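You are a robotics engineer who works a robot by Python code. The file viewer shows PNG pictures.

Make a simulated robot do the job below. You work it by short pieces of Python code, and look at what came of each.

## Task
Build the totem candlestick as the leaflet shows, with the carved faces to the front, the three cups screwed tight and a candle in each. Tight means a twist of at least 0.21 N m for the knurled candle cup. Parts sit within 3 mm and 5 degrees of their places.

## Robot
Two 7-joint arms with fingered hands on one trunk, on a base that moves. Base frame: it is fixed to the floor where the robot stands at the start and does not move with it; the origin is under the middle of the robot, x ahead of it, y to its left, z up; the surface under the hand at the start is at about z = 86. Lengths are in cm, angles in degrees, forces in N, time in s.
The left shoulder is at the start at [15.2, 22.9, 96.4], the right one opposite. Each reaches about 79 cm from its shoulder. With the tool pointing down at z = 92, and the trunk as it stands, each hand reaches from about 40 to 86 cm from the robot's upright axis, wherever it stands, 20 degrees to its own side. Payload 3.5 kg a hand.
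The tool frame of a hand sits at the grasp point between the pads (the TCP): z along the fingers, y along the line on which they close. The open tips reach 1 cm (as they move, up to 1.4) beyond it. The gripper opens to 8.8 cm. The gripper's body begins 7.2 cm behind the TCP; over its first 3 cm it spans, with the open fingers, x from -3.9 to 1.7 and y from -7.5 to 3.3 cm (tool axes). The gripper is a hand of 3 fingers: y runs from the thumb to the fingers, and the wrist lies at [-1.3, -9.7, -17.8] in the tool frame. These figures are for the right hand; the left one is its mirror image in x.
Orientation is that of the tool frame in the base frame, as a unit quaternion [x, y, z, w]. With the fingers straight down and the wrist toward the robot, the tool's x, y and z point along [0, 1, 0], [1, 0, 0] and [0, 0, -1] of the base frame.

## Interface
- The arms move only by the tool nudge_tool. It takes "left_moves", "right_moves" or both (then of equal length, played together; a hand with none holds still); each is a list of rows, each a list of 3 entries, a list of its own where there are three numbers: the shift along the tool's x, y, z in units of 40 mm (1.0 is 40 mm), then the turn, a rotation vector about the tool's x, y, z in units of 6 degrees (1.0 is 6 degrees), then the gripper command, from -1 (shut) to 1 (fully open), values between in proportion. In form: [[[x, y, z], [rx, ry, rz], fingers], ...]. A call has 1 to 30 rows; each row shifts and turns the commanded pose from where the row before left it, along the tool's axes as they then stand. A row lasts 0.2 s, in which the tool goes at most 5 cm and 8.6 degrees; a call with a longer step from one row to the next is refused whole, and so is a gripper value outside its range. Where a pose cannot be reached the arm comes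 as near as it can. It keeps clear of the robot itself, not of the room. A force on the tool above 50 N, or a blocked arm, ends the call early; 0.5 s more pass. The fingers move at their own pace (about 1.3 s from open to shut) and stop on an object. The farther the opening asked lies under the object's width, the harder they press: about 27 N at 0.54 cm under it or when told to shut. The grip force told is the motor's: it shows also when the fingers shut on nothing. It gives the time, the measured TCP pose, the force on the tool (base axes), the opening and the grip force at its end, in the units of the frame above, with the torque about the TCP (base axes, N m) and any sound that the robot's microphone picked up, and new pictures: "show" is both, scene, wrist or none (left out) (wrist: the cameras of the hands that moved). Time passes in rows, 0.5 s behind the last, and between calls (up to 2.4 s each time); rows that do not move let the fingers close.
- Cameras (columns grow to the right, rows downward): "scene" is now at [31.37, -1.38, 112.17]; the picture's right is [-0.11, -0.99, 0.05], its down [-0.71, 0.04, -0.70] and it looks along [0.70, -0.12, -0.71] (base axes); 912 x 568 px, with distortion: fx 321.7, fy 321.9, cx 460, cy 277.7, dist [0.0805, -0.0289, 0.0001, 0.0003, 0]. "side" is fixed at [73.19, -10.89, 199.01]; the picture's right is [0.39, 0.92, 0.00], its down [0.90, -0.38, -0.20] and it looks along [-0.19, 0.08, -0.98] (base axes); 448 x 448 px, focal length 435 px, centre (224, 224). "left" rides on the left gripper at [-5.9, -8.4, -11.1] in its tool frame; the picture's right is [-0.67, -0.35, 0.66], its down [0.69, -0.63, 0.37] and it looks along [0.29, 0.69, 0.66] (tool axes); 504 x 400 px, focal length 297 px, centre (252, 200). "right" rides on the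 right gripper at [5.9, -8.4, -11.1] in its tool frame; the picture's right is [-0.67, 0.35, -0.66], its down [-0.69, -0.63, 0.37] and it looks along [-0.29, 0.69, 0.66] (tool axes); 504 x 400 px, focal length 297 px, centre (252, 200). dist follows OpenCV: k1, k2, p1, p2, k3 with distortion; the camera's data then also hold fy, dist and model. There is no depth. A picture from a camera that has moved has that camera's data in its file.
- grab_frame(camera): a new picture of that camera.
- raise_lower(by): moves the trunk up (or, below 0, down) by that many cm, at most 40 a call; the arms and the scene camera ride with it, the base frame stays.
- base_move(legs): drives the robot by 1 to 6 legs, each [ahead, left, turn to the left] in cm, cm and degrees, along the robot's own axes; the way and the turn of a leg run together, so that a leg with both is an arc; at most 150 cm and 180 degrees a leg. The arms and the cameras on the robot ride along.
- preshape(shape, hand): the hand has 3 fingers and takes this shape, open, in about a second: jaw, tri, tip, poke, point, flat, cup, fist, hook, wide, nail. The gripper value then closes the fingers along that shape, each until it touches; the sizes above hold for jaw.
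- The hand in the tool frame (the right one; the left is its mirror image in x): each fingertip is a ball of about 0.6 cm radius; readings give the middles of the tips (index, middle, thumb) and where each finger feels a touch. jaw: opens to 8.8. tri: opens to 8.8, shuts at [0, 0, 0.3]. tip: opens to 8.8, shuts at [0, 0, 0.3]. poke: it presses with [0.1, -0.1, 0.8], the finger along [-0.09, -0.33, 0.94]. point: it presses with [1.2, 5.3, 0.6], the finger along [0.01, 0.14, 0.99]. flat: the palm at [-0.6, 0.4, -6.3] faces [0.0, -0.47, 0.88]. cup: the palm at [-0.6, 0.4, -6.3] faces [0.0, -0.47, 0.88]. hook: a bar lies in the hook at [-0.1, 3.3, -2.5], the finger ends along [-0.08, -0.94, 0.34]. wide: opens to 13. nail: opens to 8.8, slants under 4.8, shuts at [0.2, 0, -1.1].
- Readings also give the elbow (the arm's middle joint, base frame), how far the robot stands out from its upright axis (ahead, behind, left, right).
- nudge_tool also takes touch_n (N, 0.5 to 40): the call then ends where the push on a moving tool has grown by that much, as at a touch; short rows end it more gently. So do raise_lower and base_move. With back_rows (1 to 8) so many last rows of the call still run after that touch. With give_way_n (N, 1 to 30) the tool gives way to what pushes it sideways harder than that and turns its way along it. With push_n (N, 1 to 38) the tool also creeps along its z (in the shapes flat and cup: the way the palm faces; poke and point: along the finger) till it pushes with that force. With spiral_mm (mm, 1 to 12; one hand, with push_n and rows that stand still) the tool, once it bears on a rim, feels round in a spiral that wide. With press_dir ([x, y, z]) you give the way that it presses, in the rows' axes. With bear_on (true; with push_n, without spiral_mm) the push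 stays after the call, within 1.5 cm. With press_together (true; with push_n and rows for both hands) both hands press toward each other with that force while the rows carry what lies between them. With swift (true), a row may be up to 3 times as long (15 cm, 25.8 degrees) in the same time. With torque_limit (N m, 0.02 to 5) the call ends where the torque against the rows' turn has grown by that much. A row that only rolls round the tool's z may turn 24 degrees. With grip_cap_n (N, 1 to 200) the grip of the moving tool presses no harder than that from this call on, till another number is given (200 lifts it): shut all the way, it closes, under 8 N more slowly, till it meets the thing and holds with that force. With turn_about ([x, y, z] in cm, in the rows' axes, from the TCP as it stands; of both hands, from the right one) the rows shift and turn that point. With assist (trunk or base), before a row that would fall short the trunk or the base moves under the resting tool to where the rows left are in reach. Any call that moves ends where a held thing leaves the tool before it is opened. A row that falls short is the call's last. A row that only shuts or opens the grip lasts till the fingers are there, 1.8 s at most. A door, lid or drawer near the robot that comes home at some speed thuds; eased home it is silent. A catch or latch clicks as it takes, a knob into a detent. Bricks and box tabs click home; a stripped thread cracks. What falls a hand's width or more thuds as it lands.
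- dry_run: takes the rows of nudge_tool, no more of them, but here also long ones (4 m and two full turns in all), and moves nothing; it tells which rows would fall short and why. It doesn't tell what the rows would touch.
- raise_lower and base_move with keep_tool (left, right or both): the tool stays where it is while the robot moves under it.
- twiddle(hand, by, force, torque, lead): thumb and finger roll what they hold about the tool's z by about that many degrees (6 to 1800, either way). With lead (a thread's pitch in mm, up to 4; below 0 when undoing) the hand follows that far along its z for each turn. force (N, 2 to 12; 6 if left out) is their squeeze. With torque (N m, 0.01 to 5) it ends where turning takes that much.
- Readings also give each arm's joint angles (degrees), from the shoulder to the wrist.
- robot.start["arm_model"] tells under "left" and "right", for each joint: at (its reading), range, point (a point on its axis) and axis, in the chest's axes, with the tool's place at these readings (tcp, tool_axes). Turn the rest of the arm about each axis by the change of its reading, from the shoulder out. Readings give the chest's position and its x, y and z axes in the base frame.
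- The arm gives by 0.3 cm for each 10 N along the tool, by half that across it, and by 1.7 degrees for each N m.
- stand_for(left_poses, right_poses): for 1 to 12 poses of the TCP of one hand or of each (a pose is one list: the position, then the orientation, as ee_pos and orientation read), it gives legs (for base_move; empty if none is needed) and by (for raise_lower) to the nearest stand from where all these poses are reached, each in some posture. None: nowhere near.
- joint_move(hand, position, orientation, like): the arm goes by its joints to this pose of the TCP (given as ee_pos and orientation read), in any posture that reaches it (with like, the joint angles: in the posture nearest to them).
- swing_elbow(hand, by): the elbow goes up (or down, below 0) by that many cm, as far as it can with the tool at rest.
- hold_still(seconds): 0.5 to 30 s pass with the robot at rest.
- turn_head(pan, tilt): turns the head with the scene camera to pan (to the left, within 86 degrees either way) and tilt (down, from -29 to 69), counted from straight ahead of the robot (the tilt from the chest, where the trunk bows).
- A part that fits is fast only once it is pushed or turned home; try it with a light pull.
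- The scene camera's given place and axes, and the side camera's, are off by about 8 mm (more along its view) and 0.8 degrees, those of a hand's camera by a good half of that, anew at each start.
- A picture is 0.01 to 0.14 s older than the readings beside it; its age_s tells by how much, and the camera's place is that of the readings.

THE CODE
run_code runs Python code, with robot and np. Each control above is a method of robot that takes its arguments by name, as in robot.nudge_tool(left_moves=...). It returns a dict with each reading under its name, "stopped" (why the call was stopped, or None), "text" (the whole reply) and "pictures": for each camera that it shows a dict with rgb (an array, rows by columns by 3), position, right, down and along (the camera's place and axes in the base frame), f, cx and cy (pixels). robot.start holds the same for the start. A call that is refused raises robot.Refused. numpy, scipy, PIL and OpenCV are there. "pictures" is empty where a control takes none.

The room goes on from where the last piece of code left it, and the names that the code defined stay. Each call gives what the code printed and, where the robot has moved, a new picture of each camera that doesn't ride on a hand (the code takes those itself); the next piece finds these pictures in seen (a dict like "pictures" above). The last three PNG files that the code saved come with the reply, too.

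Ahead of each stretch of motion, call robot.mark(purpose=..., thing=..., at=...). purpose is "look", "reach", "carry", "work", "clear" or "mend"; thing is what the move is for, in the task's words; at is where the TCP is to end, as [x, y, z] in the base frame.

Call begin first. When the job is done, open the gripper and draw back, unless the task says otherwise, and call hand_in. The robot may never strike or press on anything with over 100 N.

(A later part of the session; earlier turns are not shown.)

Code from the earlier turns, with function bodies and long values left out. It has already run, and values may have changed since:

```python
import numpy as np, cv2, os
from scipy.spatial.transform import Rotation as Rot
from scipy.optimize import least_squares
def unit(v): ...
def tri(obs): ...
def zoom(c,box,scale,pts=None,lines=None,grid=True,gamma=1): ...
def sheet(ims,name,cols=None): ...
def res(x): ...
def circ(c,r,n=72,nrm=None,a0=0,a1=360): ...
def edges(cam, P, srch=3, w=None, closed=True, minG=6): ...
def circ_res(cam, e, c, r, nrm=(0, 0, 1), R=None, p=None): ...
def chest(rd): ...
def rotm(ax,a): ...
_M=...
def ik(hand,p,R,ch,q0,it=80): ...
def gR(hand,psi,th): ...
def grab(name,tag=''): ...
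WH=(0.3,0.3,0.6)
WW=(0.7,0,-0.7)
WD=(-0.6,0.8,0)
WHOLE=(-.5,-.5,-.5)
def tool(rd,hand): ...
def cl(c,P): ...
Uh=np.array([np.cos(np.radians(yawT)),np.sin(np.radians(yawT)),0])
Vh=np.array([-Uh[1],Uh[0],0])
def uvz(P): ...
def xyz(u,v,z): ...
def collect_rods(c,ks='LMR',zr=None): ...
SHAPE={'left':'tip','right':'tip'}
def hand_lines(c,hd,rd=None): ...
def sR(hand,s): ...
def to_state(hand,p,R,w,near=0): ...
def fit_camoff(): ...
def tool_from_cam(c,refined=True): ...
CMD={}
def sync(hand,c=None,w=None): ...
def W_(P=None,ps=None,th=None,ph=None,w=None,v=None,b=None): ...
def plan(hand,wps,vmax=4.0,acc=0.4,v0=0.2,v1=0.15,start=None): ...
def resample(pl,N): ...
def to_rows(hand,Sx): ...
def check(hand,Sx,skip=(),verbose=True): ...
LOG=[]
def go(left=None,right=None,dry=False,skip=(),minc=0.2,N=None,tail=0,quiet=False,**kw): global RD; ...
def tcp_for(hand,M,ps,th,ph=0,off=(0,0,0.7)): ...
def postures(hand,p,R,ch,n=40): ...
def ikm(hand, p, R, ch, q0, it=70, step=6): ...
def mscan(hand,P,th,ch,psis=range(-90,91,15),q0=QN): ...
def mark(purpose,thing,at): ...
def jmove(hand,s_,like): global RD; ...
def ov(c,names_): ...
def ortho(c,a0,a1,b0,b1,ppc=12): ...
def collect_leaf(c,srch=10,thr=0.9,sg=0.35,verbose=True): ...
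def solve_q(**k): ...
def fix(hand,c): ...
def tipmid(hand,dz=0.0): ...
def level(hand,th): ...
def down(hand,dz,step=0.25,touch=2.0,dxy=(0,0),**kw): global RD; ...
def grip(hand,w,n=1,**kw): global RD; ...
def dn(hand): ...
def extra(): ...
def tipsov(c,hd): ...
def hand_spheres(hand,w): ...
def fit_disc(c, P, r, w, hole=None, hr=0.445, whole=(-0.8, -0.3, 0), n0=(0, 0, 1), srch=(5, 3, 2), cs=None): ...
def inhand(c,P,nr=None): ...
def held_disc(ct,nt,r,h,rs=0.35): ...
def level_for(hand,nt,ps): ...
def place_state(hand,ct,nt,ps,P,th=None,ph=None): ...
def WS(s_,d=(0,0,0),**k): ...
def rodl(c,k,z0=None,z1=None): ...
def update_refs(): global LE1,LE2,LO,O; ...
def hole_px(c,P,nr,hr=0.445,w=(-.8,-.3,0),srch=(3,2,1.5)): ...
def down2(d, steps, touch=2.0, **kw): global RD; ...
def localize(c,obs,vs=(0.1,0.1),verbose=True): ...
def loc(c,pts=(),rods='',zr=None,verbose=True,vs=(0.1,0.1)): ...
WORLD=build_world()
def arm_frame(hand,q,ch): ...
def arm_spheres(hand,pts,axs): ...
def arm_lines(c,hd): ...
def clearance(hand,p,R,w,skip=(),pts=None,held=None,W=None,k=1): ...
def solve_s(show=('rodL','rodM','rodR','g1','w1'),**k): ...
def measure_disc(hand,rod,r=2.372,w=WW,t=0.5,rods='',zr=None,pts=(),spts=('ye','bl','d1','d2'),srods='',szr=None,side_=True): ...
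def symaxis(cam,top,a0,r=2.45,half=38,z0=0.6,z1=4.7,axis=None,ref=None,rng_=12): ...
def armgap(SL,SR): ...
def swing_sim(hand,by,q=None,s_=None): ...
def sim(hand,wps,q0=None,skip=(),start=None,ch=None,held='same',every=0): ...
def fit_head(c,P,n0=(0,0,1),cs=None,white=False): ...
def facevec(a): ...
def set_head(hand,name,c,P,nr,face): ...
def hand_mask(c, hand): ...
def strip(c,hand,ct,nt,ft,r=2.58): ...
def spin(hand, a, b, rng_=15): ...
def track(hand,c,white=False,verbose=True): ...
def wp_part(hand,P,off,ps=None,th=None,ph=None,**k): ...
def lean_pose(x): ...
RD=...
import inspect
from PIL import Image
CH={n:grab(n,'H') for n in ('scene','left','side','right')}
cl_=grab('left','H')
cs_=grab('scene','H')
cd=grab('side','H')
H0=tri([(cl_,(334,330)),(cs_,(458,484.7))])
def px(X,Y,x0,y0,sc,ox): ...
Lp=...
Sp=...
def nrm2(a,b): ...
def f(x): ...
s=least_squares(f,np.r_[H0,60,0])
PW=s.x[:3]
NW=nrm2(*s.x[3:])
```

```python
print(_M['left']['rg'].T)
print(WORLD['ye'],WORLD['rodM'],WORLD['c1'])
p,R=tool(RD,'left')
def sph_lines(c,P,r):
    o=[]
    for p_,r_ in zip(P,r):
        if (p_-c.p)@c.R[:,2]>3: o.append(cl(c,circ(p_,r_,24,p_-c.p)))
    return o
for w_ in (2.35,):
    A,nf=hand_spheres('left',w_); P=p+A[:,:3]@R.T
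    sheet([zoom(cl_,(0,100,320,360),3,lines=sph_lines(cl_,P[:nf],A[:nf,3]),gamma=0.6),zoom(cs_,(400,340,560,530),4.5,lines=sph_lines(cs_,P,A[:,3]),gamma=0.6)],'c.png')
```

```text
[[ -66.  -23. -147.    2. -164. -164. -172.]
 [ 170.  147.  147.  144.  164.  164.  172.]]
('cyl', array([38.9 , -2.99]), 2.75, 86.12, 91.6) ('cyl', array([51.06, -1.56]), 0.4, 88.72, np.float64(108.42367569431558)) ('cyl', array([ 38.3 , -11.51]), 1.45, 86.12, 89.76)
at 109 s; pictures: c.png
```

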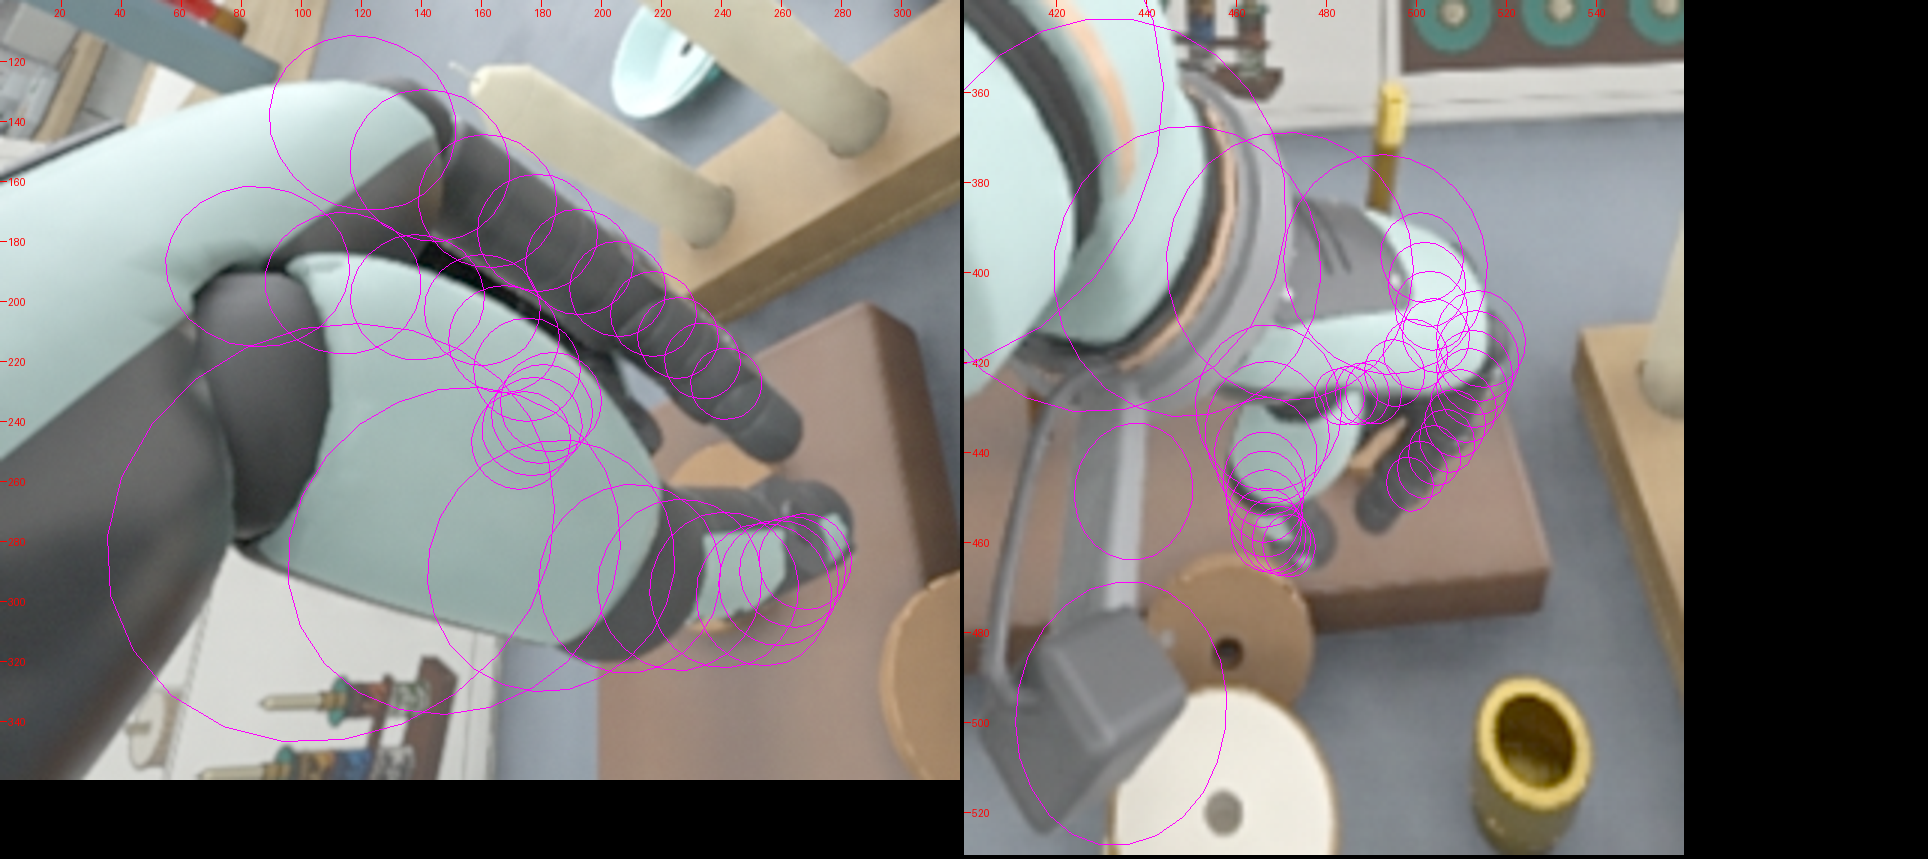

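```python
for a_,b_ in (((254,241.5),(491,453.5)),((270,272),(475.5,459))):
    X=tri([(cl_,a_),(cs_,b_)]); print(R.T@(X-p), cl_.proj(X),cs_.proj(X))
for w_ in (0.6,):
    A,nf=hand_spheres('left',w_); P=p+A[:,:3]@R.T
    sheet([zoom(cl_,(100,130,320,340),4,lines=sph_lines(cl_,P[:20],A[:20,3]),gamma=0.6),zoom(cl_,(100,130,320,340),4,gamma=0.5),zoom(cs_,(440,380,540,480),7,gamma=0.5)],'a.png')
for t in LOG[-4:]: print(t[:900]); print('---')
```

```text
[-0.22  0.61  0.28] [253.66 241.79] [491.12 453.68]
[-0.15 -1.28  0.23] [267.18 274.65] [476.47 460.39]
clock: 100.3
left_ee_pos: [41.69, -10.14, 93.23]
left_orientation: [0.992, -0.109, 0.062, 0.01]
left_wrist_force: [0.0, -0.2, -0.6]
left_wrist_torque: [0.0, -0.01, -0.01]
left_gripper_width: 5.37
left_gripper_force: 0.0
left_shape: nail
left_fingertips: [[-0.03, 3.16, -0.78], [0.6, -0.25, -3.98], [-0.02, -3.33, -0.79]]
left_joint angles: [97.3, 33.9, -74.2, 107.2, 95.3, -60.5, 22.8]
left_elbow: [48.16, 27.84, 112.28]
right_ee_pos: [46.25, -25.12, 109.07]
right_orientation: [0.761, 0.594, 0.203, -0.16]
right_wrist_force: [0.4, 1.1, -1.8]
right_wrist_torque: [0.02, -0.03, -0.04]
right_gripper_width: 4.76
right_gripper_force: 11.9
right_shape: jaw
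right_fingertips: [[0.51, 3.26, 0.26], [-0.9, 3.23, 0.42], [0.03, -2.9, 0.2]]
right_touch: [[0.41, 2.9, 0.21], [-0.83, 2.82, 0.45], [0.03, -2.53, 0.24]]
right_joint angles: [96.1, 100.6, -67.5, 118.7, 118.7, -57.7, 70.4]
right_elbow: [7.71, -43.1,
---
clock: 102.8
left_ee_pos: [41.73, -9.99, 90.61]
left_orientation: [0.992, -0.108, 0.061, 0.007]
left_wrist_force: [0.5, 0.2, 1.3]
left_wrist_torque: [0.02, 0.02, 0.02]
left_gripper_width: 5.97
left_gripper_force: 2.2
left_shape: tip
left_fingertips: [[0.03, 3.51, 0.39], [0.74, -0.27, -4.01], [-0.02, -3.67, 0.39]]
left_joint angles: [94.3, 32.9, -75.6, 106.7, 91.4, -59.0, 22.3]
left_elbow: [48.28, 28.1, 110.34]
right_ee_pos: [46.25, -25.14, 109.07]
right_orientation: [0.761, 0.594, 0.203, -0.16]
right_wrist_force: [0.0, 0.7, -1.8]
right_wrist_torque: [0.04, 0.03, 0.03]
right_gripper_width: 4.76
right_gripper_force: 12.3
right_shape: jaw
right_fingertips: [[0.51, 3.26, 0.26], [-0.9, 3.23, 0.42], [0.03, -2.9, 0.2]]
right_touch: [[0.41, 2.9, 0.29], [-0.82, 2.77, 0.38], [0.06, -2.45, 0.15]]
right_joint angles: [96.1, 100.6, -67.5, 118.7, 118.8, -57.7, 70.4]
right_elbow: [7.71, -43.1, 120.66]

---
clock: 104.1
left_ee_pos: [41.53, -10.39, 88.43]
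left_orientation: [0.993, -0.106, 0.059, 0.008]
left_wrist_force: [0.5, -0.3, -0.1]
left_wrist_torque: [-0.01, 0.02, 0.01]
left_gripper_width: 5.82
left_gripper_force: 0.0
left_shape: tip
left_fingertips: [[-0.01, 3.45, 0.41], [0.84, -0.3, -3.89], [0.1, -3.52, 0.31]]
left_joint angles: [92.3, 31.4, -76.9, 106.0, 87.9, -58.0, 23.1]
left_elbow: [47.91, 27.56, 108.87]
right_ee_pos: [46.25, -25.13, 109.07]
right_orientation: [0.761, 0.594, 0.203, -0.16]
right_wrist_force: [-0.2, -0.1, -0.7]
right_wrist_torque: [0.0, -0.03, 0.0]
right_gripper_width: 4.78
right_gripper_force: 12.2
right_shape: jaw
right_fingertips: [[0.51, 3.26, 0.26], [-0.9, 3.23, 0.42], [0.02, -2.89, 0.33]]
right_touch: [[0.4, 2.91, 0.24], [-0.78, 2.77, 0.35], [-0.12, -2.57, 0.29]]
right_joint angles: [96.1, 100.6, -67.5, 118.7, 118.7, -57.7, 70.4]
right_elbow: [7.71, -43.1, 1
---
clock: 108.2
left_ee_pos: [42.13, -7.54, 96.0]
left_orientation: [0.998, 0.059, 0.006, -0.002]
left_wrist_force: [-0.6, -0.3, -0.4]
left_wrist_torque: [0.0, 0.0, -0.02]
left_gripper_width: 2.35
left_gripper_force: 0.0
left_shape: tip
left_fingertips: [[0.02, 1.69, 0.29], [0.71, -0.27, -4.03], [0.05, -1.85, 0.29]]
left_joint angles: [102.0, 40.2, -75.2, 113.7, 93.8, -63.7, 49.5]
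left_elbow: [48.22, 30.45, 115.64]
right_ee_pos: [46.35, -25.18, 109.15]
right_orientation: [0.761, 0.594, 0.203, -0.16]
right_wrist_force: [-0.7, -0.6, -1.8]
right_wrist_torque: [-0.03, -0.01, 0.03]
right_gripper_width: 4.83
right_gripper_force: 11.9
right_shape: jaw
right_fingertips: [[0.51, 3.26, 0.26], [-0.9, 3.23, 0.42], [0.02, -2.89, 0.33]]
right_touch: [[0.38, 2.92, 0.3], [-0.87, 2.78, 0.35], [0.04, -2.42, 0.21]]
right_joint angles: [96.1, 100.6, -67.5, 118.7, 118.8, -57.7, 70.3]
right_elbow: [7.71, -43.1, 
---
at 109 s; pictures: none, as the robot has not moved
```

View /workdir/runs/start0/a.png

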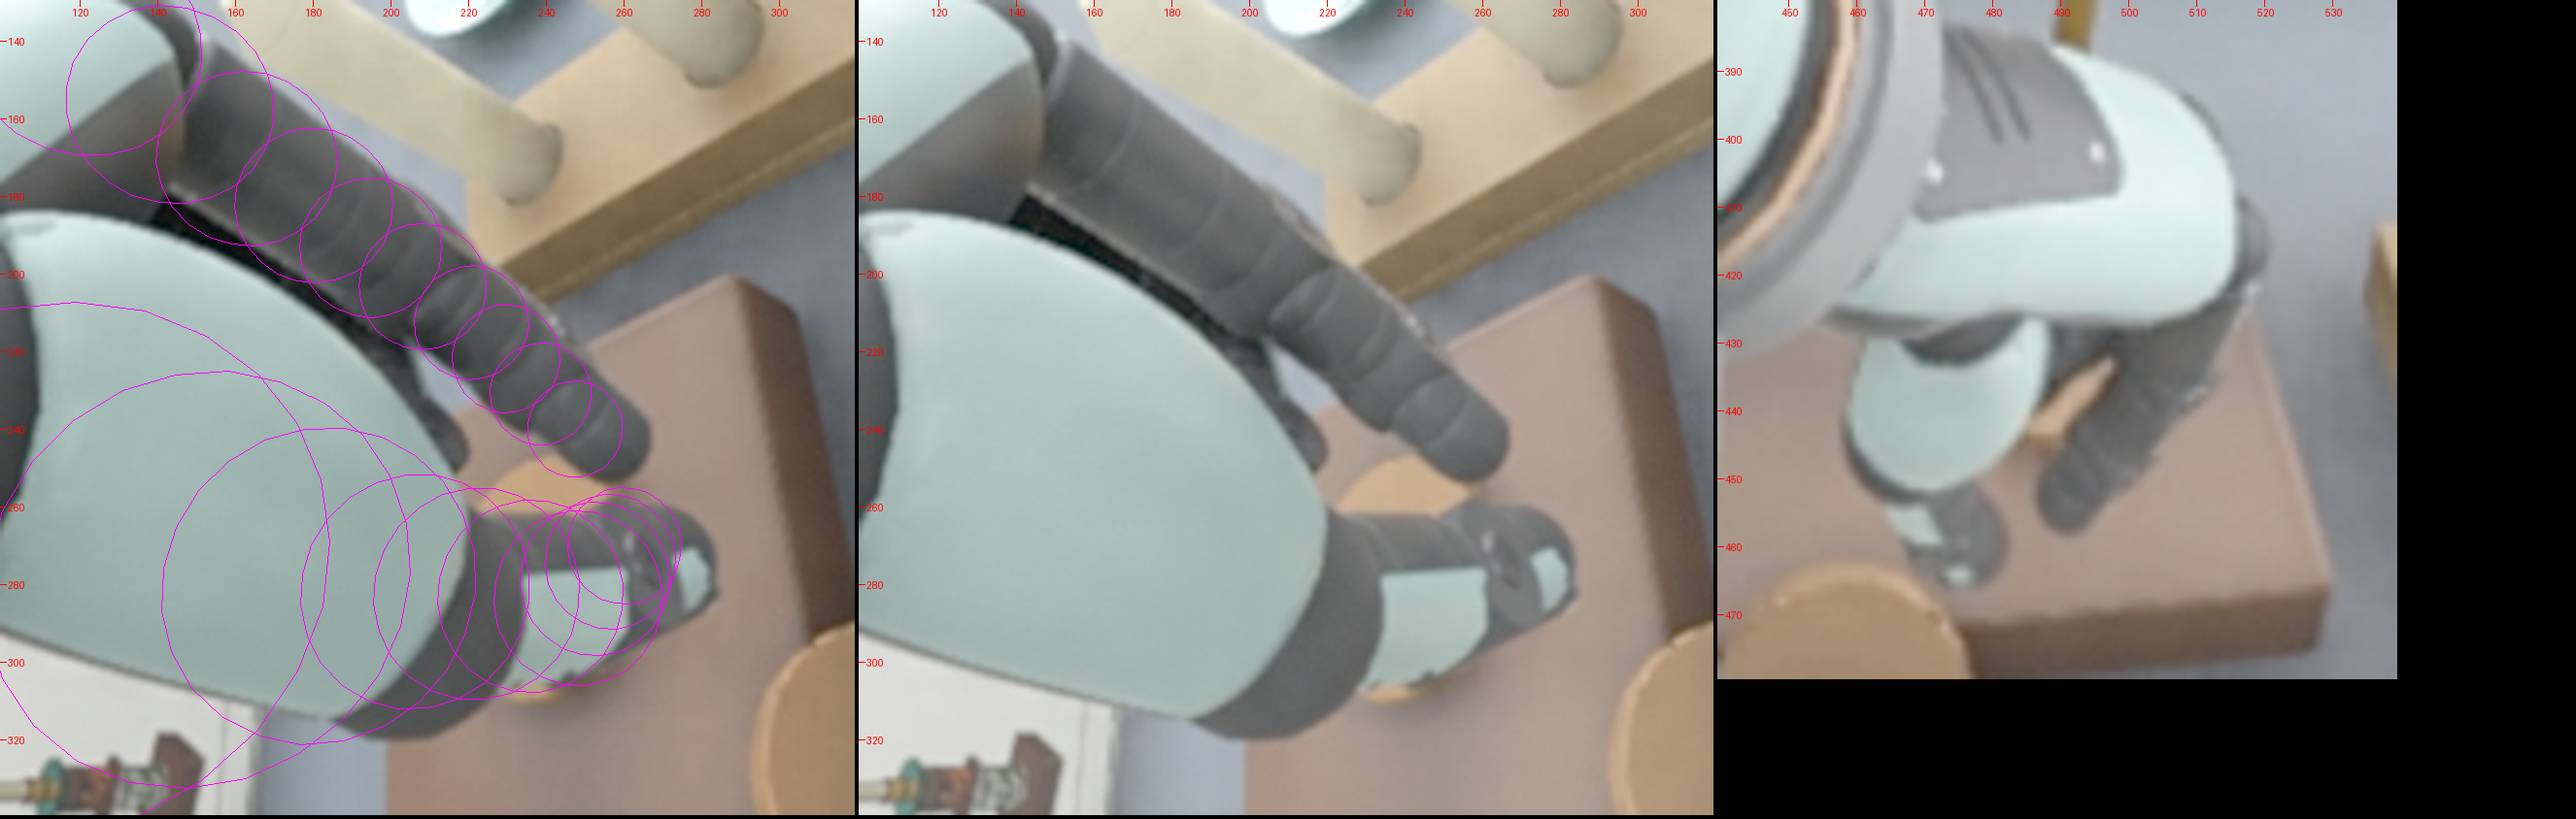

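```python
_sR0=sR; _ts0=to_state
FR={'left':np.eye(3),'right':np.eye(3)}
def sR(hand,s): return FR[hand]@_sR0(hand,s)
def to_state(hand,p,R,w,near=0): return _ts0(hand,p,FR[hand].T@R,w,near)
_hs_mid=hand_spheres
def hand_spheres(hand,w):
    A,nf=_hs_mid(hand,w)
    if SHAPE[hand]=='tip':
        a=w/2+0.6; cl_=1-w/8.8; sx=1 if hand=='right' else -1; S_=[]
        def chain(P,n=3):
            for p,q in zip(P[:-1],P[1:]):
                for t in np.linspace(0,1,n,endpoint=False): S_.append(np.array(p)*(1-t)+np.array(q)*t)
            S_.append(np.array(P[-1],float))
        chain([(0,-a-0.1,0.3,0.68),(0,-a+0.1-1.3*cl_,-1.2+0.8*cl_,0.8),(0.1*sx,-(0.45*a+2.2),-3.4,0.95),(0.3*sx,-3.0,-6.8,1.6)])
        chain([(0,a,0.3,0.6),(0.15*sx,a-0.1+1.3*cl_,-1.1,0.7),(0.45*sx,0.45*a+2.2,-3.6,0.85),(1.0*sx,2.2,-6.8,1.0)])
        A[:20]=np.array(S_)
    return A,nf
ch=chest(RD); qL=np.array(RD['left_joint angles'])
print('pick scan')
for ph in (20,28):
  for th in (-10,0,10,45,50):
    for ps in (0,):
        R=sR('left',[0,0,0,ps,th,ph]); M=xyz(-6.0,-5.3,89.4+0.875*np.sin(np.radians(ph))); p=M-R@np.array([0,0,0.3])
        q,e,pts=ik('left',p,R,ch,qL,it=150)
        print(ph,th,ps,'e %.2f'%e,np.round(q),'elb',uvz(pts[3]).round(),clearance('left',p,R,0.6,('wR',),pts,None,k=5))
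print('place scan')
def Rup(az,pitch=0):
    z=Uh*np.cos(np.radians(az))+Vh*np.sin(np.radians(az)); y=np.array([0,0,-1.]); x=np.cross(y,z); return np.array([x,y,z]).T@rotm([1,0,0],np.radians(-pitch))
for az in (-125,-115,-65,-55,-45,-30):
    q=qL
    for z in (109.5,100,93):
        R=Rup(az); p=xyz(0,0,z)-R@np.array([0,0,1.9]); q,e,pts=ik('left',p,R,ch,q,it=200)
        print(az,z,'e %.2f'%e,np.round(q),'elb',uvz(pts[3]).round(),clearance('left',p,R,0.6,('rodM',),pts,None,k=3))
```

```text
pick scan
20 -10 0 e 0.01 [118.  23. -97.  96. 116. -91. 119.] elb [-11.  19. 120.] [(0.1, 'base', 10), (0.4, 'ye', 3), (1.5, 'rodR', 19), (2.7, 'table', 10), (3.9, 'rodM', 26)]
20 0 0 e 0.01 [114.  29. -93. 102. 109. -85. 123.] elb [-10.  23. 119.] [(0.1, 'base', 10), (0.4, 'ye', 3), (2.6, 'rodR', 19), (2.7, 'rodM', 30), (2.7, 'table', 10)]
20 10 0 e 0.00 [109.  35. -90. 108. 101. -80. 127.] elb [-10.  27. 117.] [(0.1, 'base', 10), (0.4, 'ye', 3), (1.4, 'rodM', 30), (2.7, 'table', 10), (3.7, 'rodR', 19)]
20 45 0 e 0.00 [ 80.  47. -73. 122.  67. -63. 141.] elb [-13.  37. 106.] [(0.1, 'base', 10), (0.2, 'ye', 4), (0.8, 'rodM', 19), (2.7, 'table', 10), (5.6, 'rodR', 13)]
20 50 0 e 0.01 [ 75.  48. -70. 123.  62. -61. 142.] elb [-14.  38. 104.] [(0.1, 'base', 10), (0.2, 'ye', 4), (0.7, 'rodM', 19), (2.7, 'table', 10), (5.7, 'rodR', 13)]
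28 -10 0 e 0.00 [118.  23. -97.  90. 125. -90. 110.] elb [-11.  19. 120.] [(0.1, 'base', 10), (0.6, 'ye', 3), (1.2, 'rodR', 19), (2.7, 'table', 10), (3.5, 'rodM', 39)]
28 0 0 e 0.00 [114.  29. -94.  96. 118. -84. 114.] elb [-10.  23. 119.] [(0.1, 'base', 10), (0.6, 'ye', 3), (2.2, 'rodM', 30), (2.4, 'rodR', 19), (2.7, 'table', 10)]
28 10 0 e 0.00 [109.  35. -90. 102. 111. -77. 118.] elb [-10.  26. 118.] [(0.1, 'base', 10), (0.6, 'ye', 3), (0.8, 'rodM', 30), (2.7, 'table', 10), (3.6, 'rodR', 19)]
28 45 0 e 0.00 [ 85.  48. -77. 118.  78. -58. 137.] elb [-13.  37. 108.] [(0.1, 'base', 10), (0.3, 'rodM', 19), (0.4, 'ye', 3), (2.7, 'table', 10), (4.1, 'rodL', 37)]
28 50 0 e 0.00 [ 80.  49. -74. 120.  72. -56. 139.] elb [-14.  38. 106.] [(0.1, 'base', 10), (0.2, 'rodM', 19), (0.4, 'ye', 3), (2.7, 'table', 10), (4.4, 'rodL', 37)]
place scan
-125 109.5 e 0.50 [  80.   31.  -23.   72.  162. -136.  170.] elb [-11.  30. 105.] [(4.9, 'rodL', 28), (8.7, 'wh', 48), (11.7, 'rodR', 10)]
-125 100 e 0.00 [  69.   26.  -21.   72.  153. -137.  162.] elb [-13.  30.  99.] [(2.8, 'rodL', 31), (3.1, 'wh', 48), (7.3, 'table', 48)]
-125 93 e 0.02 [  63.   21.  -19.   69.  145. -137.  155.] elb [-15.  28.  95.] [(-0.5, 'wh', 46), (0.5, 'base', 26), (1.5, 'wL', 28)]
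-115 109.5 e 0.00 [  86.   49.  -48.   82.  162. -101.  151.] elb [-13.  37. 110.] [(4.1, 'rodL', 29), (11.8, 'rodR', 10), (15.8, 'leaf', 35)]
-115 100 e 0.00 [ 75.  46. -49.  84. 152. -95. 142.] elb [-14.  37. 105.] [(1.1, 'rodL', 31), (7.3, 'wL', 27), (7.5, 'base', 26)]
-115 93 e 0.01 [ 69.  43. -50.  81. 146. -92. 135.] elb [-15.  37. 101.] [(0.5, 'base', 26), (0.6, 'wL', 29), (1.1, 'rodL', 31)]
-65 109.5 e 0.00 [  97.   72.  -67.  126.  102.  -46. -150.] elb [-19.  44. 118.] [(4.2, 'rodL', 19), (11.8, 'rodR', 10), (16.8, 'ye', 26)]
-65 100 e 0.00 [  85.   68.  -71.  128.   80.  -39. -146.] elb [-18.  45. 113.] [(1.8, 'rodL', 19), (7.5, 'base', 26), (7.5, 'wL', 18)]
-65 93 e 0.01 [  75.   64.  -74.  125.   66.  -35. -145.] elb [-18.  44. 108.] [(0.5, 'base', 26), (0.8, 'wL', 19), (1.8, 'rodL', 19)]
-55 109.5 e 0.00 [  99.   70.  -67.  131.   87.  -53. -124.] elb [-18.  44. 118.] [(5.2, 'rodL', 19), (11.7, 'rodR', 10), (16.3, 'ye', 26)]
-55 100 e 0.00 [  85.   65.  -71.  133.   65.  -50. -118.] elb [-17.  44. 112.] [(3.3, 'rodL', 19), (7.5, 'base', 26), (7.8, 'wL', 18)]
-55 93 e 0.01 [  75.   61.  -74.  130.   50.  -48. -118.] elb [-17.  43. 107.] [(0.5, 'base', 26), (1.8, 'wL', 19), (3.1, 'table', 26)]
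-45 109.5 e 0.00 [ 102.   66.  -68.  134.   80.  -65. -101.] elb [-17.  42. 119.] [(6.3, 'rodL', 18), (11.6, 'rodR', 10), (15.8, 'ye', 26)]
-45 100 e 0.00 [ 88.  61. -73. 136.  58. -65. -96.] elb [-16.  42. 112.] [(4.9, 'rodL', 19), (7.5, 'base', 26), (8.3, 'wL', 18)]
-45 93 e 0.01 [ 77.  57. -77. 133.  43. -63. -96.] elb [-16.  41. 107.] [(0.5, 'base', 26), (3.1, 'table', 26), (3.2, 'wL', 19)]
-30 109.5 e 0.01 [109.  57. -72. 136.  80. -86. -72.] elb [-15.  37. 121.] [(7.9, 'rodL', 17), (11.3, 'rodR', 10), (15.3, 'ye', 26)]
-30 100 e 0.00 [ 96.  52. -80. 138.  60. -88. -66.] elb [-13.  37. 114.] [(6.9, 'rodL', 17), (7.1, 'ye', 27), (7.5, 'base', 26)]
-30 93 e 0.02 [ 86.  48. -86. 135.  46. -87. -65.] elb [-13.  36. 108.] [(0.5, 'base', 26), (3.1, 'table', 26), (4.3, 'ye', 30)]
at 109 s; pictures: none, as the robot has not moved
```

```python
def setFR(hand,F):
    R=sR(hand,CMD[hand]); FR[hand]=F; CMD[hand]=to_state(hand,CMD[hand][:3],R,CMD[hand][6],0)
def st_for(hand,p,R,w=0): return to_state(hand,p,R,w,0)
PH=25.; TH=3.
def pick_state(Fu,Fz,w,v=-5.25):
    R=_sR0('left',[0,0,0,0,TH,PH]); F=xyz(Fu,v,Fz); return F-R@np.array([0,w/2+0.6,0.3]),R
slope=np.cos(np.radians(57))*Uh+np.sin(np.radians(57))*np.array([0,0,1.])
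p0,Rp=pick_state(-4.15,89.42,1.4); p1,_=pick_state(-5.0,89.35,1.4)
CMD['left'][6]=0.6
pre=p0+1.6*slope
wA=[W_(xyz(-6.0,-5.6,95.0),ps=-8,th=TH,ph=6,w=1.4,b=3),W_(pre,ps=0,th=TH,ph=PH,w=1.4,v=1.5)]
q,s_=sim('left',wA,skip=('wR',))
q,s_=sim('left',[W_(p0,v=0.5),W_(p1,v=0.3)],q0=q,start=s_,skip=('wR',))
# carry
FR60=rotm(Vh,np.radians(60)); FR['left']=FR60
sp=st_for('left',p1,Rp,0.55); print(sp)
ct0=np.array([0,-0.275,1.9]); nt0=np.array([0,-1.,0]); held=held_disc(ct0,nt0,2.372,0.55,0.3)
for az,pit in ((-115,0),(-115,8),(-115,-8),(-112,8),(-118,8)):
    Rq=Rup(az,pit); so=st_for('left',xyz(0,0,109.6)-Rq@ct0,Rq,0.55); print(az,pit,so[3:6],'z axis',Rq[:,2].round(2))
    wB=[W_(p1+[0,0,6],v=1.5,b=3),W_(xyz(-5,-2.5,110.5),ps=so[3]*0.5,th=so[4]*0.5,ph=sp[5]+(so[5]-sp[5])*0.35,b=6),WS(so,(0,0,1.5),b=1.5),WS(so,v=1)]
    q2,s2=sim('left',wB,q0=q,start=sp,skip=('wR','base','ye'),held=held)
    q3,s3=sim('left',[W_(so[:3]+[0,0,-17.3])],q0=q2,start=s2,skip=('rodM',),held=held)
FR['left']=np.eye(3)
```

```text
left 12 [(1.3, 'rodM', 31, 12), (1.4, 'base', 10, 12), (2.1, 'ye', 0, 10), (2.4, 'rodR', 19, 10)] ik 0.0 margin 28 j4 [112.  31. -89.  97. 115. -86. 116.] elbow [-10.  25. 118.]
  left 6 [(0.0, 'base', 10, 6), (0.1, 'ye', 3, 6), (1.3, 'rodM', 31, 0)] ik 0.0 margin 43 j4 [111.  31. -90. 101. 112. -85. 120.] elbow [-10.  24. 118.]
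[ 43.94  -5.17  90.17   0.     3.   -35.     0.55]
-115 0 [ 0. 65. 30.] z axis [-0.63 -0.78  0.  ]
  left 17 [(-1.3, 'rodM', 30, 6), (0.2, 'table', 57, 0), (2.9, 'rodR', 19, 0), (3.9, 'rodL', 29, 17)] ik 0.0 margin 2 j5 [  85.   48.  -47.   82.  161. -101.  151.] elbow [-13.  37. 110.]
  left 6 [(-1.1, 'base', 16, 6), (-0.2, 'wL', 29, 6), (1.1, 'rodL', 31, 3), (7.2, 'rodR', 58, 3)] ik 0.0 margin 3 j5 [ 67.  42. -48.  81. 145. -93. 135.] elbow [-15.  37. 100.]
-115 8 [ 8.09 61.17 26.37] z axis [-0.63 -0.77 -0.14]
  left 16 [(-0.9, 'rodM', 29, 6), (0.2, 'table', 57, 0), (2.9, 'rodR', 19, 0), (4.8, 'rodL', 28, 16)] ik 0.0 margin 2 j5 [  93.   50.  -54.   83.  161. -102.  153.] elbow [-13.  37. 113.]
  left 6 [(-0.5, 'base', 13, 6), (0.7, 'wL', 28, 6), (0.9, 'rodL', 31, 4), (7.3, 'rodR', 58, 3)] ik 0.0 margin 3 j5 [ 74.  45. -55.  84. 142. -90. 137.] elbow [-14.  37. 103.]
-115 -8 [-8.66 69.54 33.1 ] z axis [-0.63 -0.77  0.14]
  left 17 [(-1.5, 'rodM', 30, 6), (0.2, 'table', 57, 0), (2.9, 'rodR', 19, 0), (3.0, 'rodL', 29, 17)] ik 0.0 margin 2 j5 [  79.   45.  -40.   82.  161. -101.  150.] elbow [-13.  37. 106.]
  left 6 [(-1.9, 'base', 16, 6), (-0.6, 'wL', 30, 6), (0.7, 'table', 16, 6), (1.1, 'rodL', 31, 3)] ik 0.0 margin 3 j5 [ 62.  38. -42.  77. 148. -97. 132.] elbow [-16.  36.  97.]
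-112 8 [ 8.31 64.05 26.74] z axis [-0.58 -0.8  -0.14]
  left 16 [(-1.0, 'rodM', 29, 6), (0.2, 'table', 57, 0), (2.9, 'rodR', 19, 0), (4.7, 'rodL', 28, 16)] ik 0.0 margin 2 j5 [ 95.  54. -60.  86. 161. -95. 150.] elbow [-13.  38. 115.]
  left 6 [(-0.5, 'base', 13, 6), (0.3, 'rodL', 31, 4), (0.5, 'wL', 28, 6), (7.3, 'rodR', 58, 3)] ik 0.0 margin 3 j5 [ 77.  49. -62.  87. 143. -81. 135.] elbow [-14.  38. 105.]
-118 8 [ 7.86 58.3  26.01] z axis [-0.66 -0.73 -0.14]
  left 16 [(-0.8, 'rodM', 13, 11), (0.2, 'table', 57, 0), (2.9, 'rodR', 19, 0), (5.0, 'rodL', 27, 16)] ik 0.0 margin 2 j5 [  90.   46.  -48.   79.  161. -110.  156.] elbow [-12.  35. 112.]
  left 6 [(-0.5, 'base', 13, 6), (0.9, 'wL', 28, 6), (1.4, 'rodL', 31, 4), (7.3, 'rodR', 58, 3)] ik 0.0 margin 3 j5 [  70.   40.  -48.   81.  141. -100.  140.] elbow [-14.  36. 101.]
at 109 s; pictures: none, as the robot has not moved
```

```python
FR['left']=FR60
Rq=Rup(-116,9); so=st_for('left',xyz(0,0,109.6)-Rq@ct0,Rq,0.55); print(so)
def carry_wps(sp,so):
    return [W_(sp[:3]+[0,0,5],v=1.5,b=2.5),W_(xyz(-9,-2,103),ps=2,th=25,ph=-28,b=5),W_(xyz(-4,0.5,113),ps=6,th=52,ph=5,b=4),WS(so,(0,0,2.0),b=1.5),WS(so,v=1)]
wB=carry_wps(sp,so)
q2,s2=sim('left',wB,q0=q,start=sp,skip=('wR','base','ye','table'),held=held)
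q3,s3=sim('left',[W_(so[:3]+[0,0,-16.5])],q0=q2,start=s2,skip=('rodM',),held=held)
# dry run of the whole chain
XB=resample(plan('left',wB,start=sp),14); RB=[(s[:3],sR('left',s)) for s in XB]+[(so[:3]+[0,0,-d],Rq) for d in (4,8,12,16.5)]
FR['left']=np.eye(3)
XA=resample(plan('left',wA),8); RA=[(s[:3],sR('left',s)) for s in XA]+[(p0,Rp)]
def rows_from(PR,g=-1.):
    return [[[float(v) for v in Ra.T@(pb-pa)/4],[float(v) for v in np.degrees(Rot.from_matrix(Ra.T@Rb).as_rotvec())/6],g] for (pa,Ra),(pb,Rb) in zip(PR[:-1],PR[1:])]
rr=rows_from(RA+RB); print(len(rr)); d=robot.dry_run(left_moves=rr); print(d['text']); print(d.keys())
```

```text
[ 52.33  -0.1  109.63   8.98  59.79  25.75   0.55]
  left 16 [(0.8, 'rodM', 10, 13), (2.9, 'rodR', 19, 0), (4.5, 'c1', 60, 0), (5.0, 'rodL', 27, 16)] ik 0.0 margin 2 j5 [  93.   49.  -53.   81.  161. -104.  153.] elbow [-12.  36. 113.]
  left 6 [(0.4, 'base', 13, 6), (1.0, 'rodL', 31, 4), (1.5, 'wL', 27, 6), (7.3, 'rodR', 58, 3)] ik 0.0 margin 3 j5 [ 74.  44. -54.  84. 143. -93. 139.] elbow [-14.  37. 103.]
28
every row is in reach
left fingertips at the last pose, as now bent (base frame): [[52.3, -0.2, 92.2], [54.3, 3.4, 94.0], [52.0, -0.3, 93.9]]
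dict_keys(['stopped', 'text', 'every row is in reach', 'left fingertips at the last pose, as now bent (base frame)', 'pictures'])
at 109 s; pictures: scene, side
```

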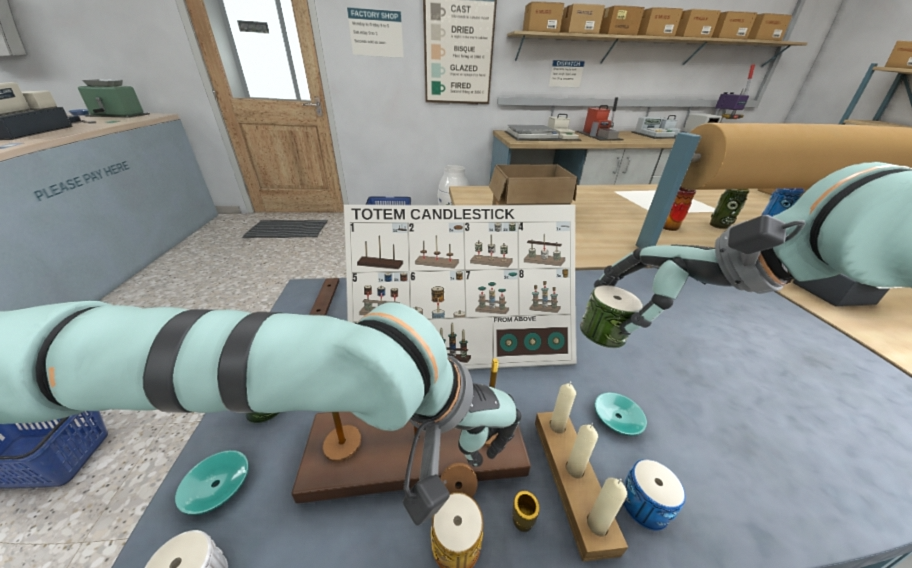

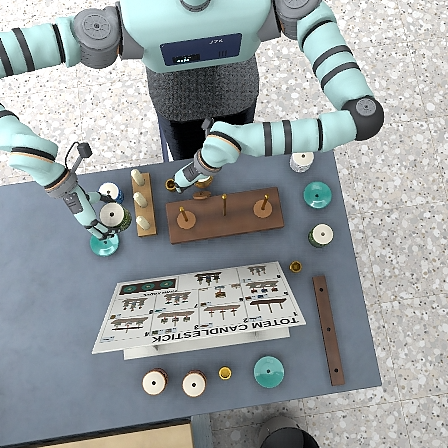

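```python
mark('mend','washer',p0)
go(left=wA,skip=('wR',),grip_cap_n=10,tail=1)
print(RD['left_fingertips'])
cl_=grab('left','pre'); cs_=grab('scene','pre')
p,R=tool(RD,'left'); T=p+np.array(RD['left_fingertips'])@R.T; print(uvz(T[0]),uvz(T[2]))
ims=[]
for k,m,sc in((cl_,90,4),(cs_,45,8)):
    u=k.proj(PW+[0,0,1.5]); ims.append(zoom(k,(u[0]-m,u[1]-m,u[0]+m,u[1]+m),sc,lines=[cl(k,circ(PW,2.372,nrm=NW)),cl(k,circ(PW-0.55*NW,2.372,nrm=NW))]+sph_lines(k,T[[0,2]],[0.6,0.68]),gamma=0.7))
sheet(ims,'b.png')
```

```text
left rows 13 clear [(1.3, 'rodM', 31, 12), (2.1, 'ye', 0, 10), (2.8, 'rodR', 26, 4)] ik 0.0 q [112.  31. -89.  97. 115. -86. 116.]
left t 112.0 uvz [-4.33 -5.2  91.65] ang [-0.02  3.16 24.98] w 1.36 gf 0.1 dev [ 0.01  0.04  0.07 -0.02  0.16 -0.02] F [0.0, 0.4, 0.8] T [-0.04, -0.02, 0.0] q [111.6, 32.0, -89.0, 98.4, 114.3, -86.0, 117.1]
   right_touch : [[0.41, 2.86, 0.33], [-0.83, 2.78, 0.46], [0.02, -2.52, 0.28]]
   left joints allow a turn about the tool's z of : [130.0, -60.0]
[[-0.1, 1.2, 0.29], [0.71, -0.27, -4.03], [0.01, -1.4, 0.29]]
[-3.36 -5.31 90.89] [-5.72 -5.2  91.98]
at 112 s; pictures: scene, side, b.png
```

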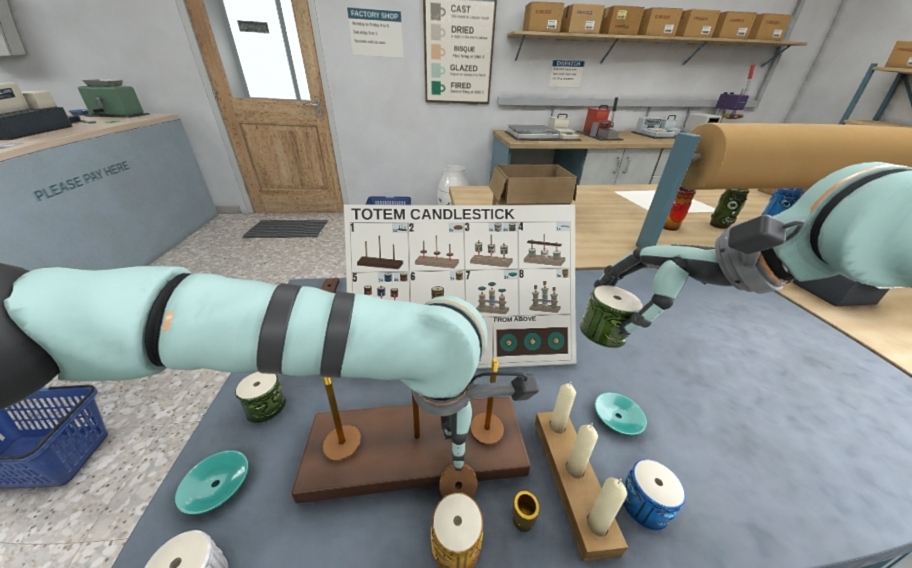

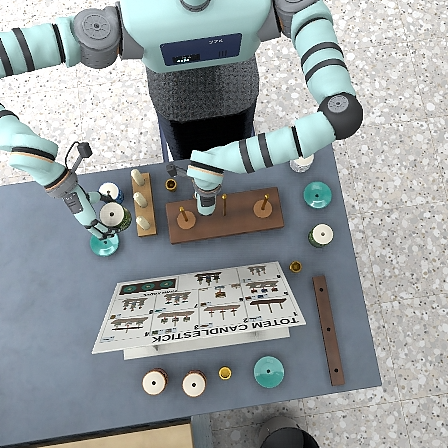

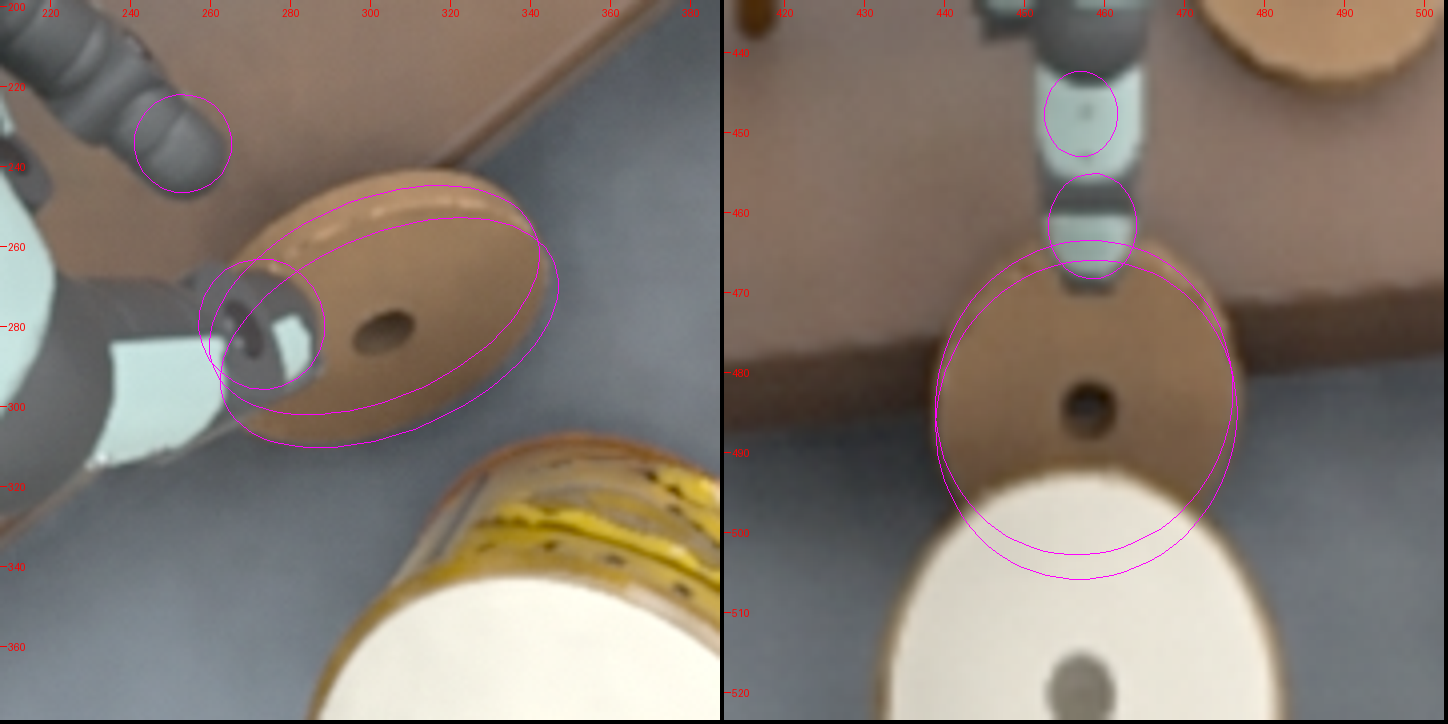

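```python
mark('mend','washer',p1)
pa=p0+0.15*Uh-[0,0,0.05]; pb=p1+0.05*Uh-[0,0,0.08]
go(left=[W_(pa,v=0.5,b=0.25),W_(pb,v=0.3)],skip=('wR','base'),minc=-0.1,touch_n=4)
p,R=tool(RD,'left'); T=p+np.array(RD['left_fingertips'])@R.T; print(uvz(T[0]),uvz(T[2]),RD.get('left_touch'))
cl_=grab('left','pre'); cs_=grab('scene','pre')
ims=[]
for k,m,sc in((cl_,70,5),(cs_,40,8.5)):
    u=k.proj(PW+[0,0,1.0]); ims.append(zoom(k,(u[0]-m,u[1]-m,u[0]+m,u[1]+m),sc,lines=sph_lines(k,T[[0,2]],[0.6,0.68]),gamma=0.7))
sheet(ims,'a.png')
```

```text
left rows 7 clear [(0.2, 'ye', 3, 7), (1.3, 'rodM', 31, 0)] ik 0.01 q [111.  31. -90. 101. 112. -85. 120.]
STOPPED: stopped in row 7 (left hand): the force on the tool changed by as much as was asked; the commanded pose now lies on the row's line, as far along as the tool got
left t 113.9 uvz [-5.43 -5.06 90.25] ang [-0.1   3.23 24.72] w 1.22 gf 0.0 dev [0. 0. 0. 0. 0. 0.] F [-0.6, -0.4, 3.6] T [0.0, -0.02, -0.01] q [110.8, 31.7, -90.0, 101.0, 111.8, -84.7, 119.6]
   left_touch : [[-0.3, 1.25, 1.0], None, None]
   right_touch : [[0.47, 2.88, 0.24], [-0.85, 2.85, 0.43], [0.03, -2.48, 0.22]]
   left joints allow a turn about the tool's z of : [140.0, -60.0]
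   stopped in row 7 (left hand) : the force on the tool changed by as much as was asked; the commanded pose now lies on the row's line, as far along as the tool got
[-4.61 -5.14 89.46] [-6.83 -5.07 90.57] [[-0.3, 1.25, 1.0], None, None]
at 114 s; pictures: scene, side, a.png
```

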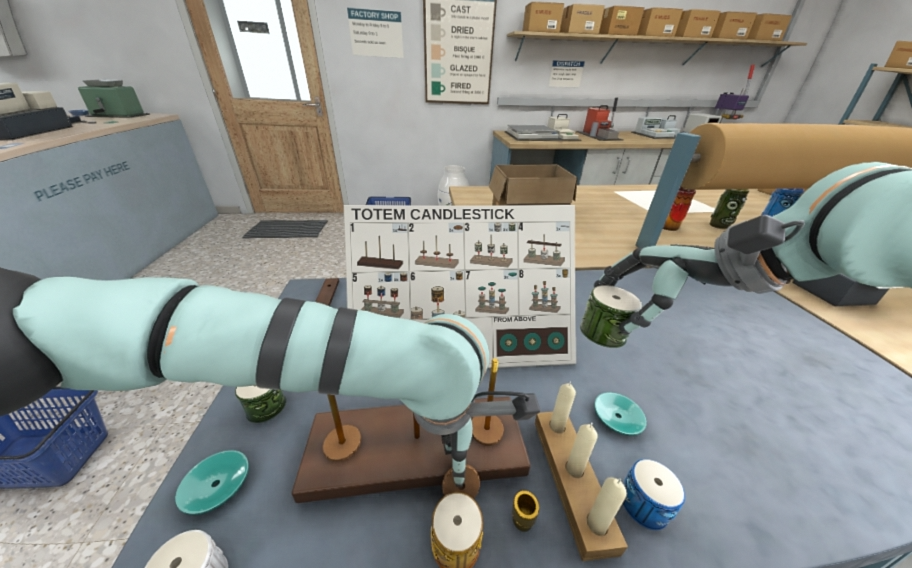

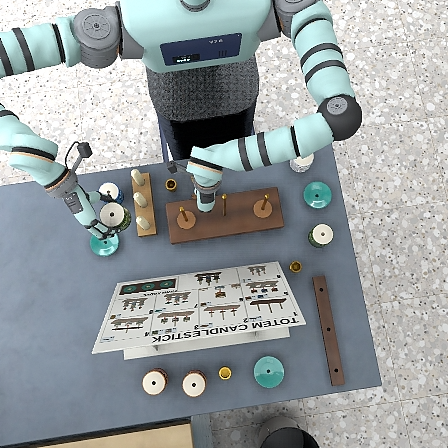

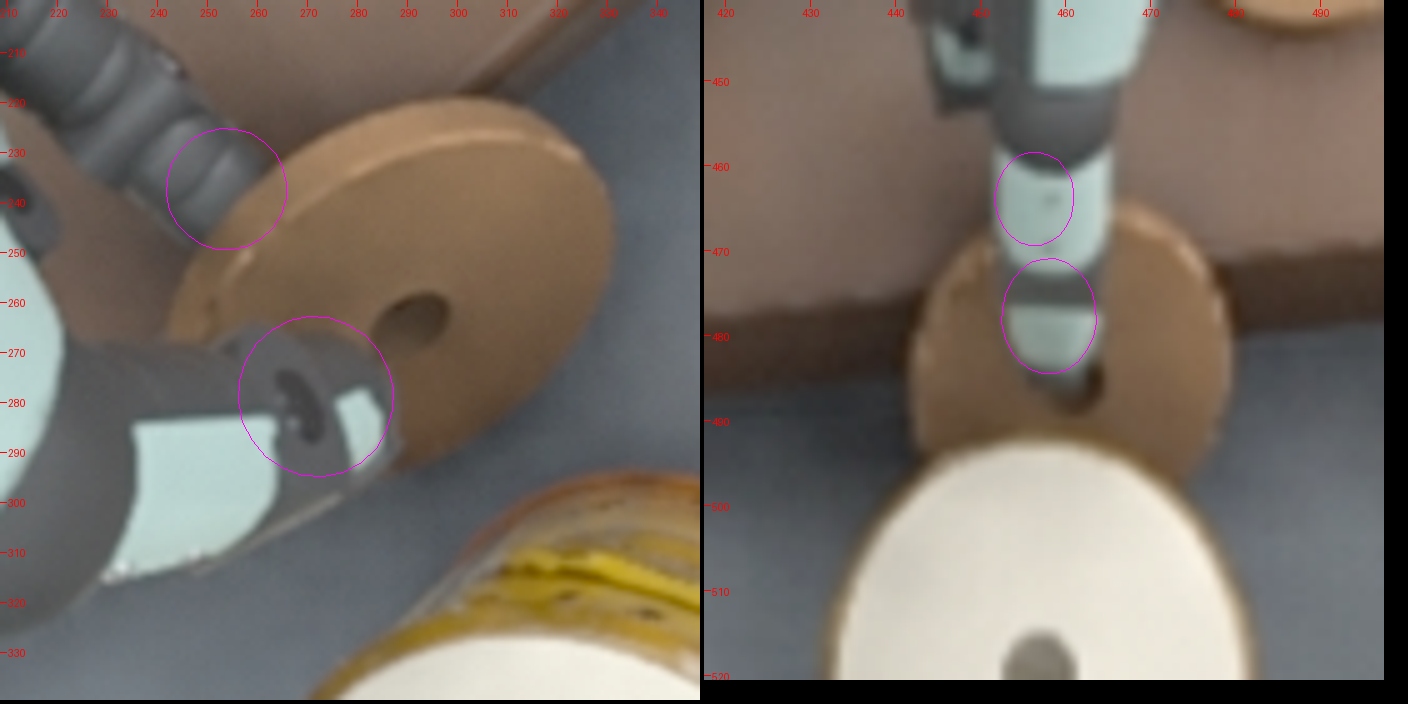

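```python
def fit_w(obs,P0,n0,holes=(),back=(),t=0.58):
    e1=unit(np.cross(n0,Vh+0.3*Uh)); e2=np.cross(n0,e1)
    def f(x):
        n_=unit(n0+x[3]*e1+x[4]*e2)
        return np.concatenate([circ_res(c,np.array(pp),x[:3],2.35,n_) for c,pp in obs]+[circ_res(c,np.array(pp),x[:3]-t*n_,2.37,n_) for c,pp in back]+[(c.proj(x[:3])-np.array(h))*2 for c,h in holes])
    s=least_squares(f,np.r_[P0,0,0]); return s.x[:3],unit(n0+s.x[3]*e1+s.x[4]*e2),np.round(s.fun,1)
u=cl_.proj(PW+[0,0,1.0]); x0,y0=int(u[0]-70),int(u[1]-70)
Lp=[px(X,Y,x0,y0,5,0) for X,Y in [(200,325),(240,258),(300,205),(400,152),(500,132),(578,156),(612,225),(600,300),(545,385),(470,445),(410,471)]]
Lb=[px(X,Y,x0,y0,5,0) for X,Y in [(172,315),(205,240),(280,165),(400,107),(470,98)]]
hl=px(410,320,x0,y0,5,0)
u=cs_.proj(PW+[0,0,1.0]); x1,y1=int(u[0]-40),int(u[1]-40)
Sp=[px(X,Y,x1,y1,8.5,704) for X,Y in [(1232,370),(1222,430),(1190,480),(1205,275),(1150,225),(910,400),(925,320),(922,470)]]
P_,n_,e=fit_w([(cl_,Lp),(cs_,Sp)],PW,NW,[(cl_,hl),(cs_,px(1076,385,x1,y1,8.5,704))],[(cl_,Lb)]); print(uvz(P_),[n_@Uh,n_@Vh,n_[2]],np.degrees(np.arccos(n_[2])),e)
print('tool',R.T@(P_-p),R.T@n_)
for nm,X in(('finger',T[0]),('thumb',T[2]),('mid',(T[0]+T[2])/2)):
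    d=X-P_; print(nm,'normal dist',d@n_,'radial',np.linalg.norm(d-n_*(d@n_)))
```

```text
[-6.64 -5.49 88.36] [np.float64(-0.8463813157299687), np.float64(-0.08679600433717292), np.float64(0.5254570601051134)] 58.300982587557264 [ 0.5  0.4 -0.2 -0.4  0.4  0.6 -0.7 -0.6  0.1  0.6  0.3  0.9  1.2  0.7  0.5  0.5  0.5  0.9  0.7  0.1 -0.3 -0.8 -0.6 -0.2  0.7  0.8 -1.1 -0.9]
tool [-0.31 -0.3   2.24] [-0.1  -0.99 -0.12]
finger normal dist -1.1700460945847204 radial 2.019153497822184
thumb normal dist 1.286178989248039 radial 1.8616594798393162
mid normal dist 0.05806644733165264 radial 1.9336788381046823
at 114 s; pictures: none, as the robot has not moved
```

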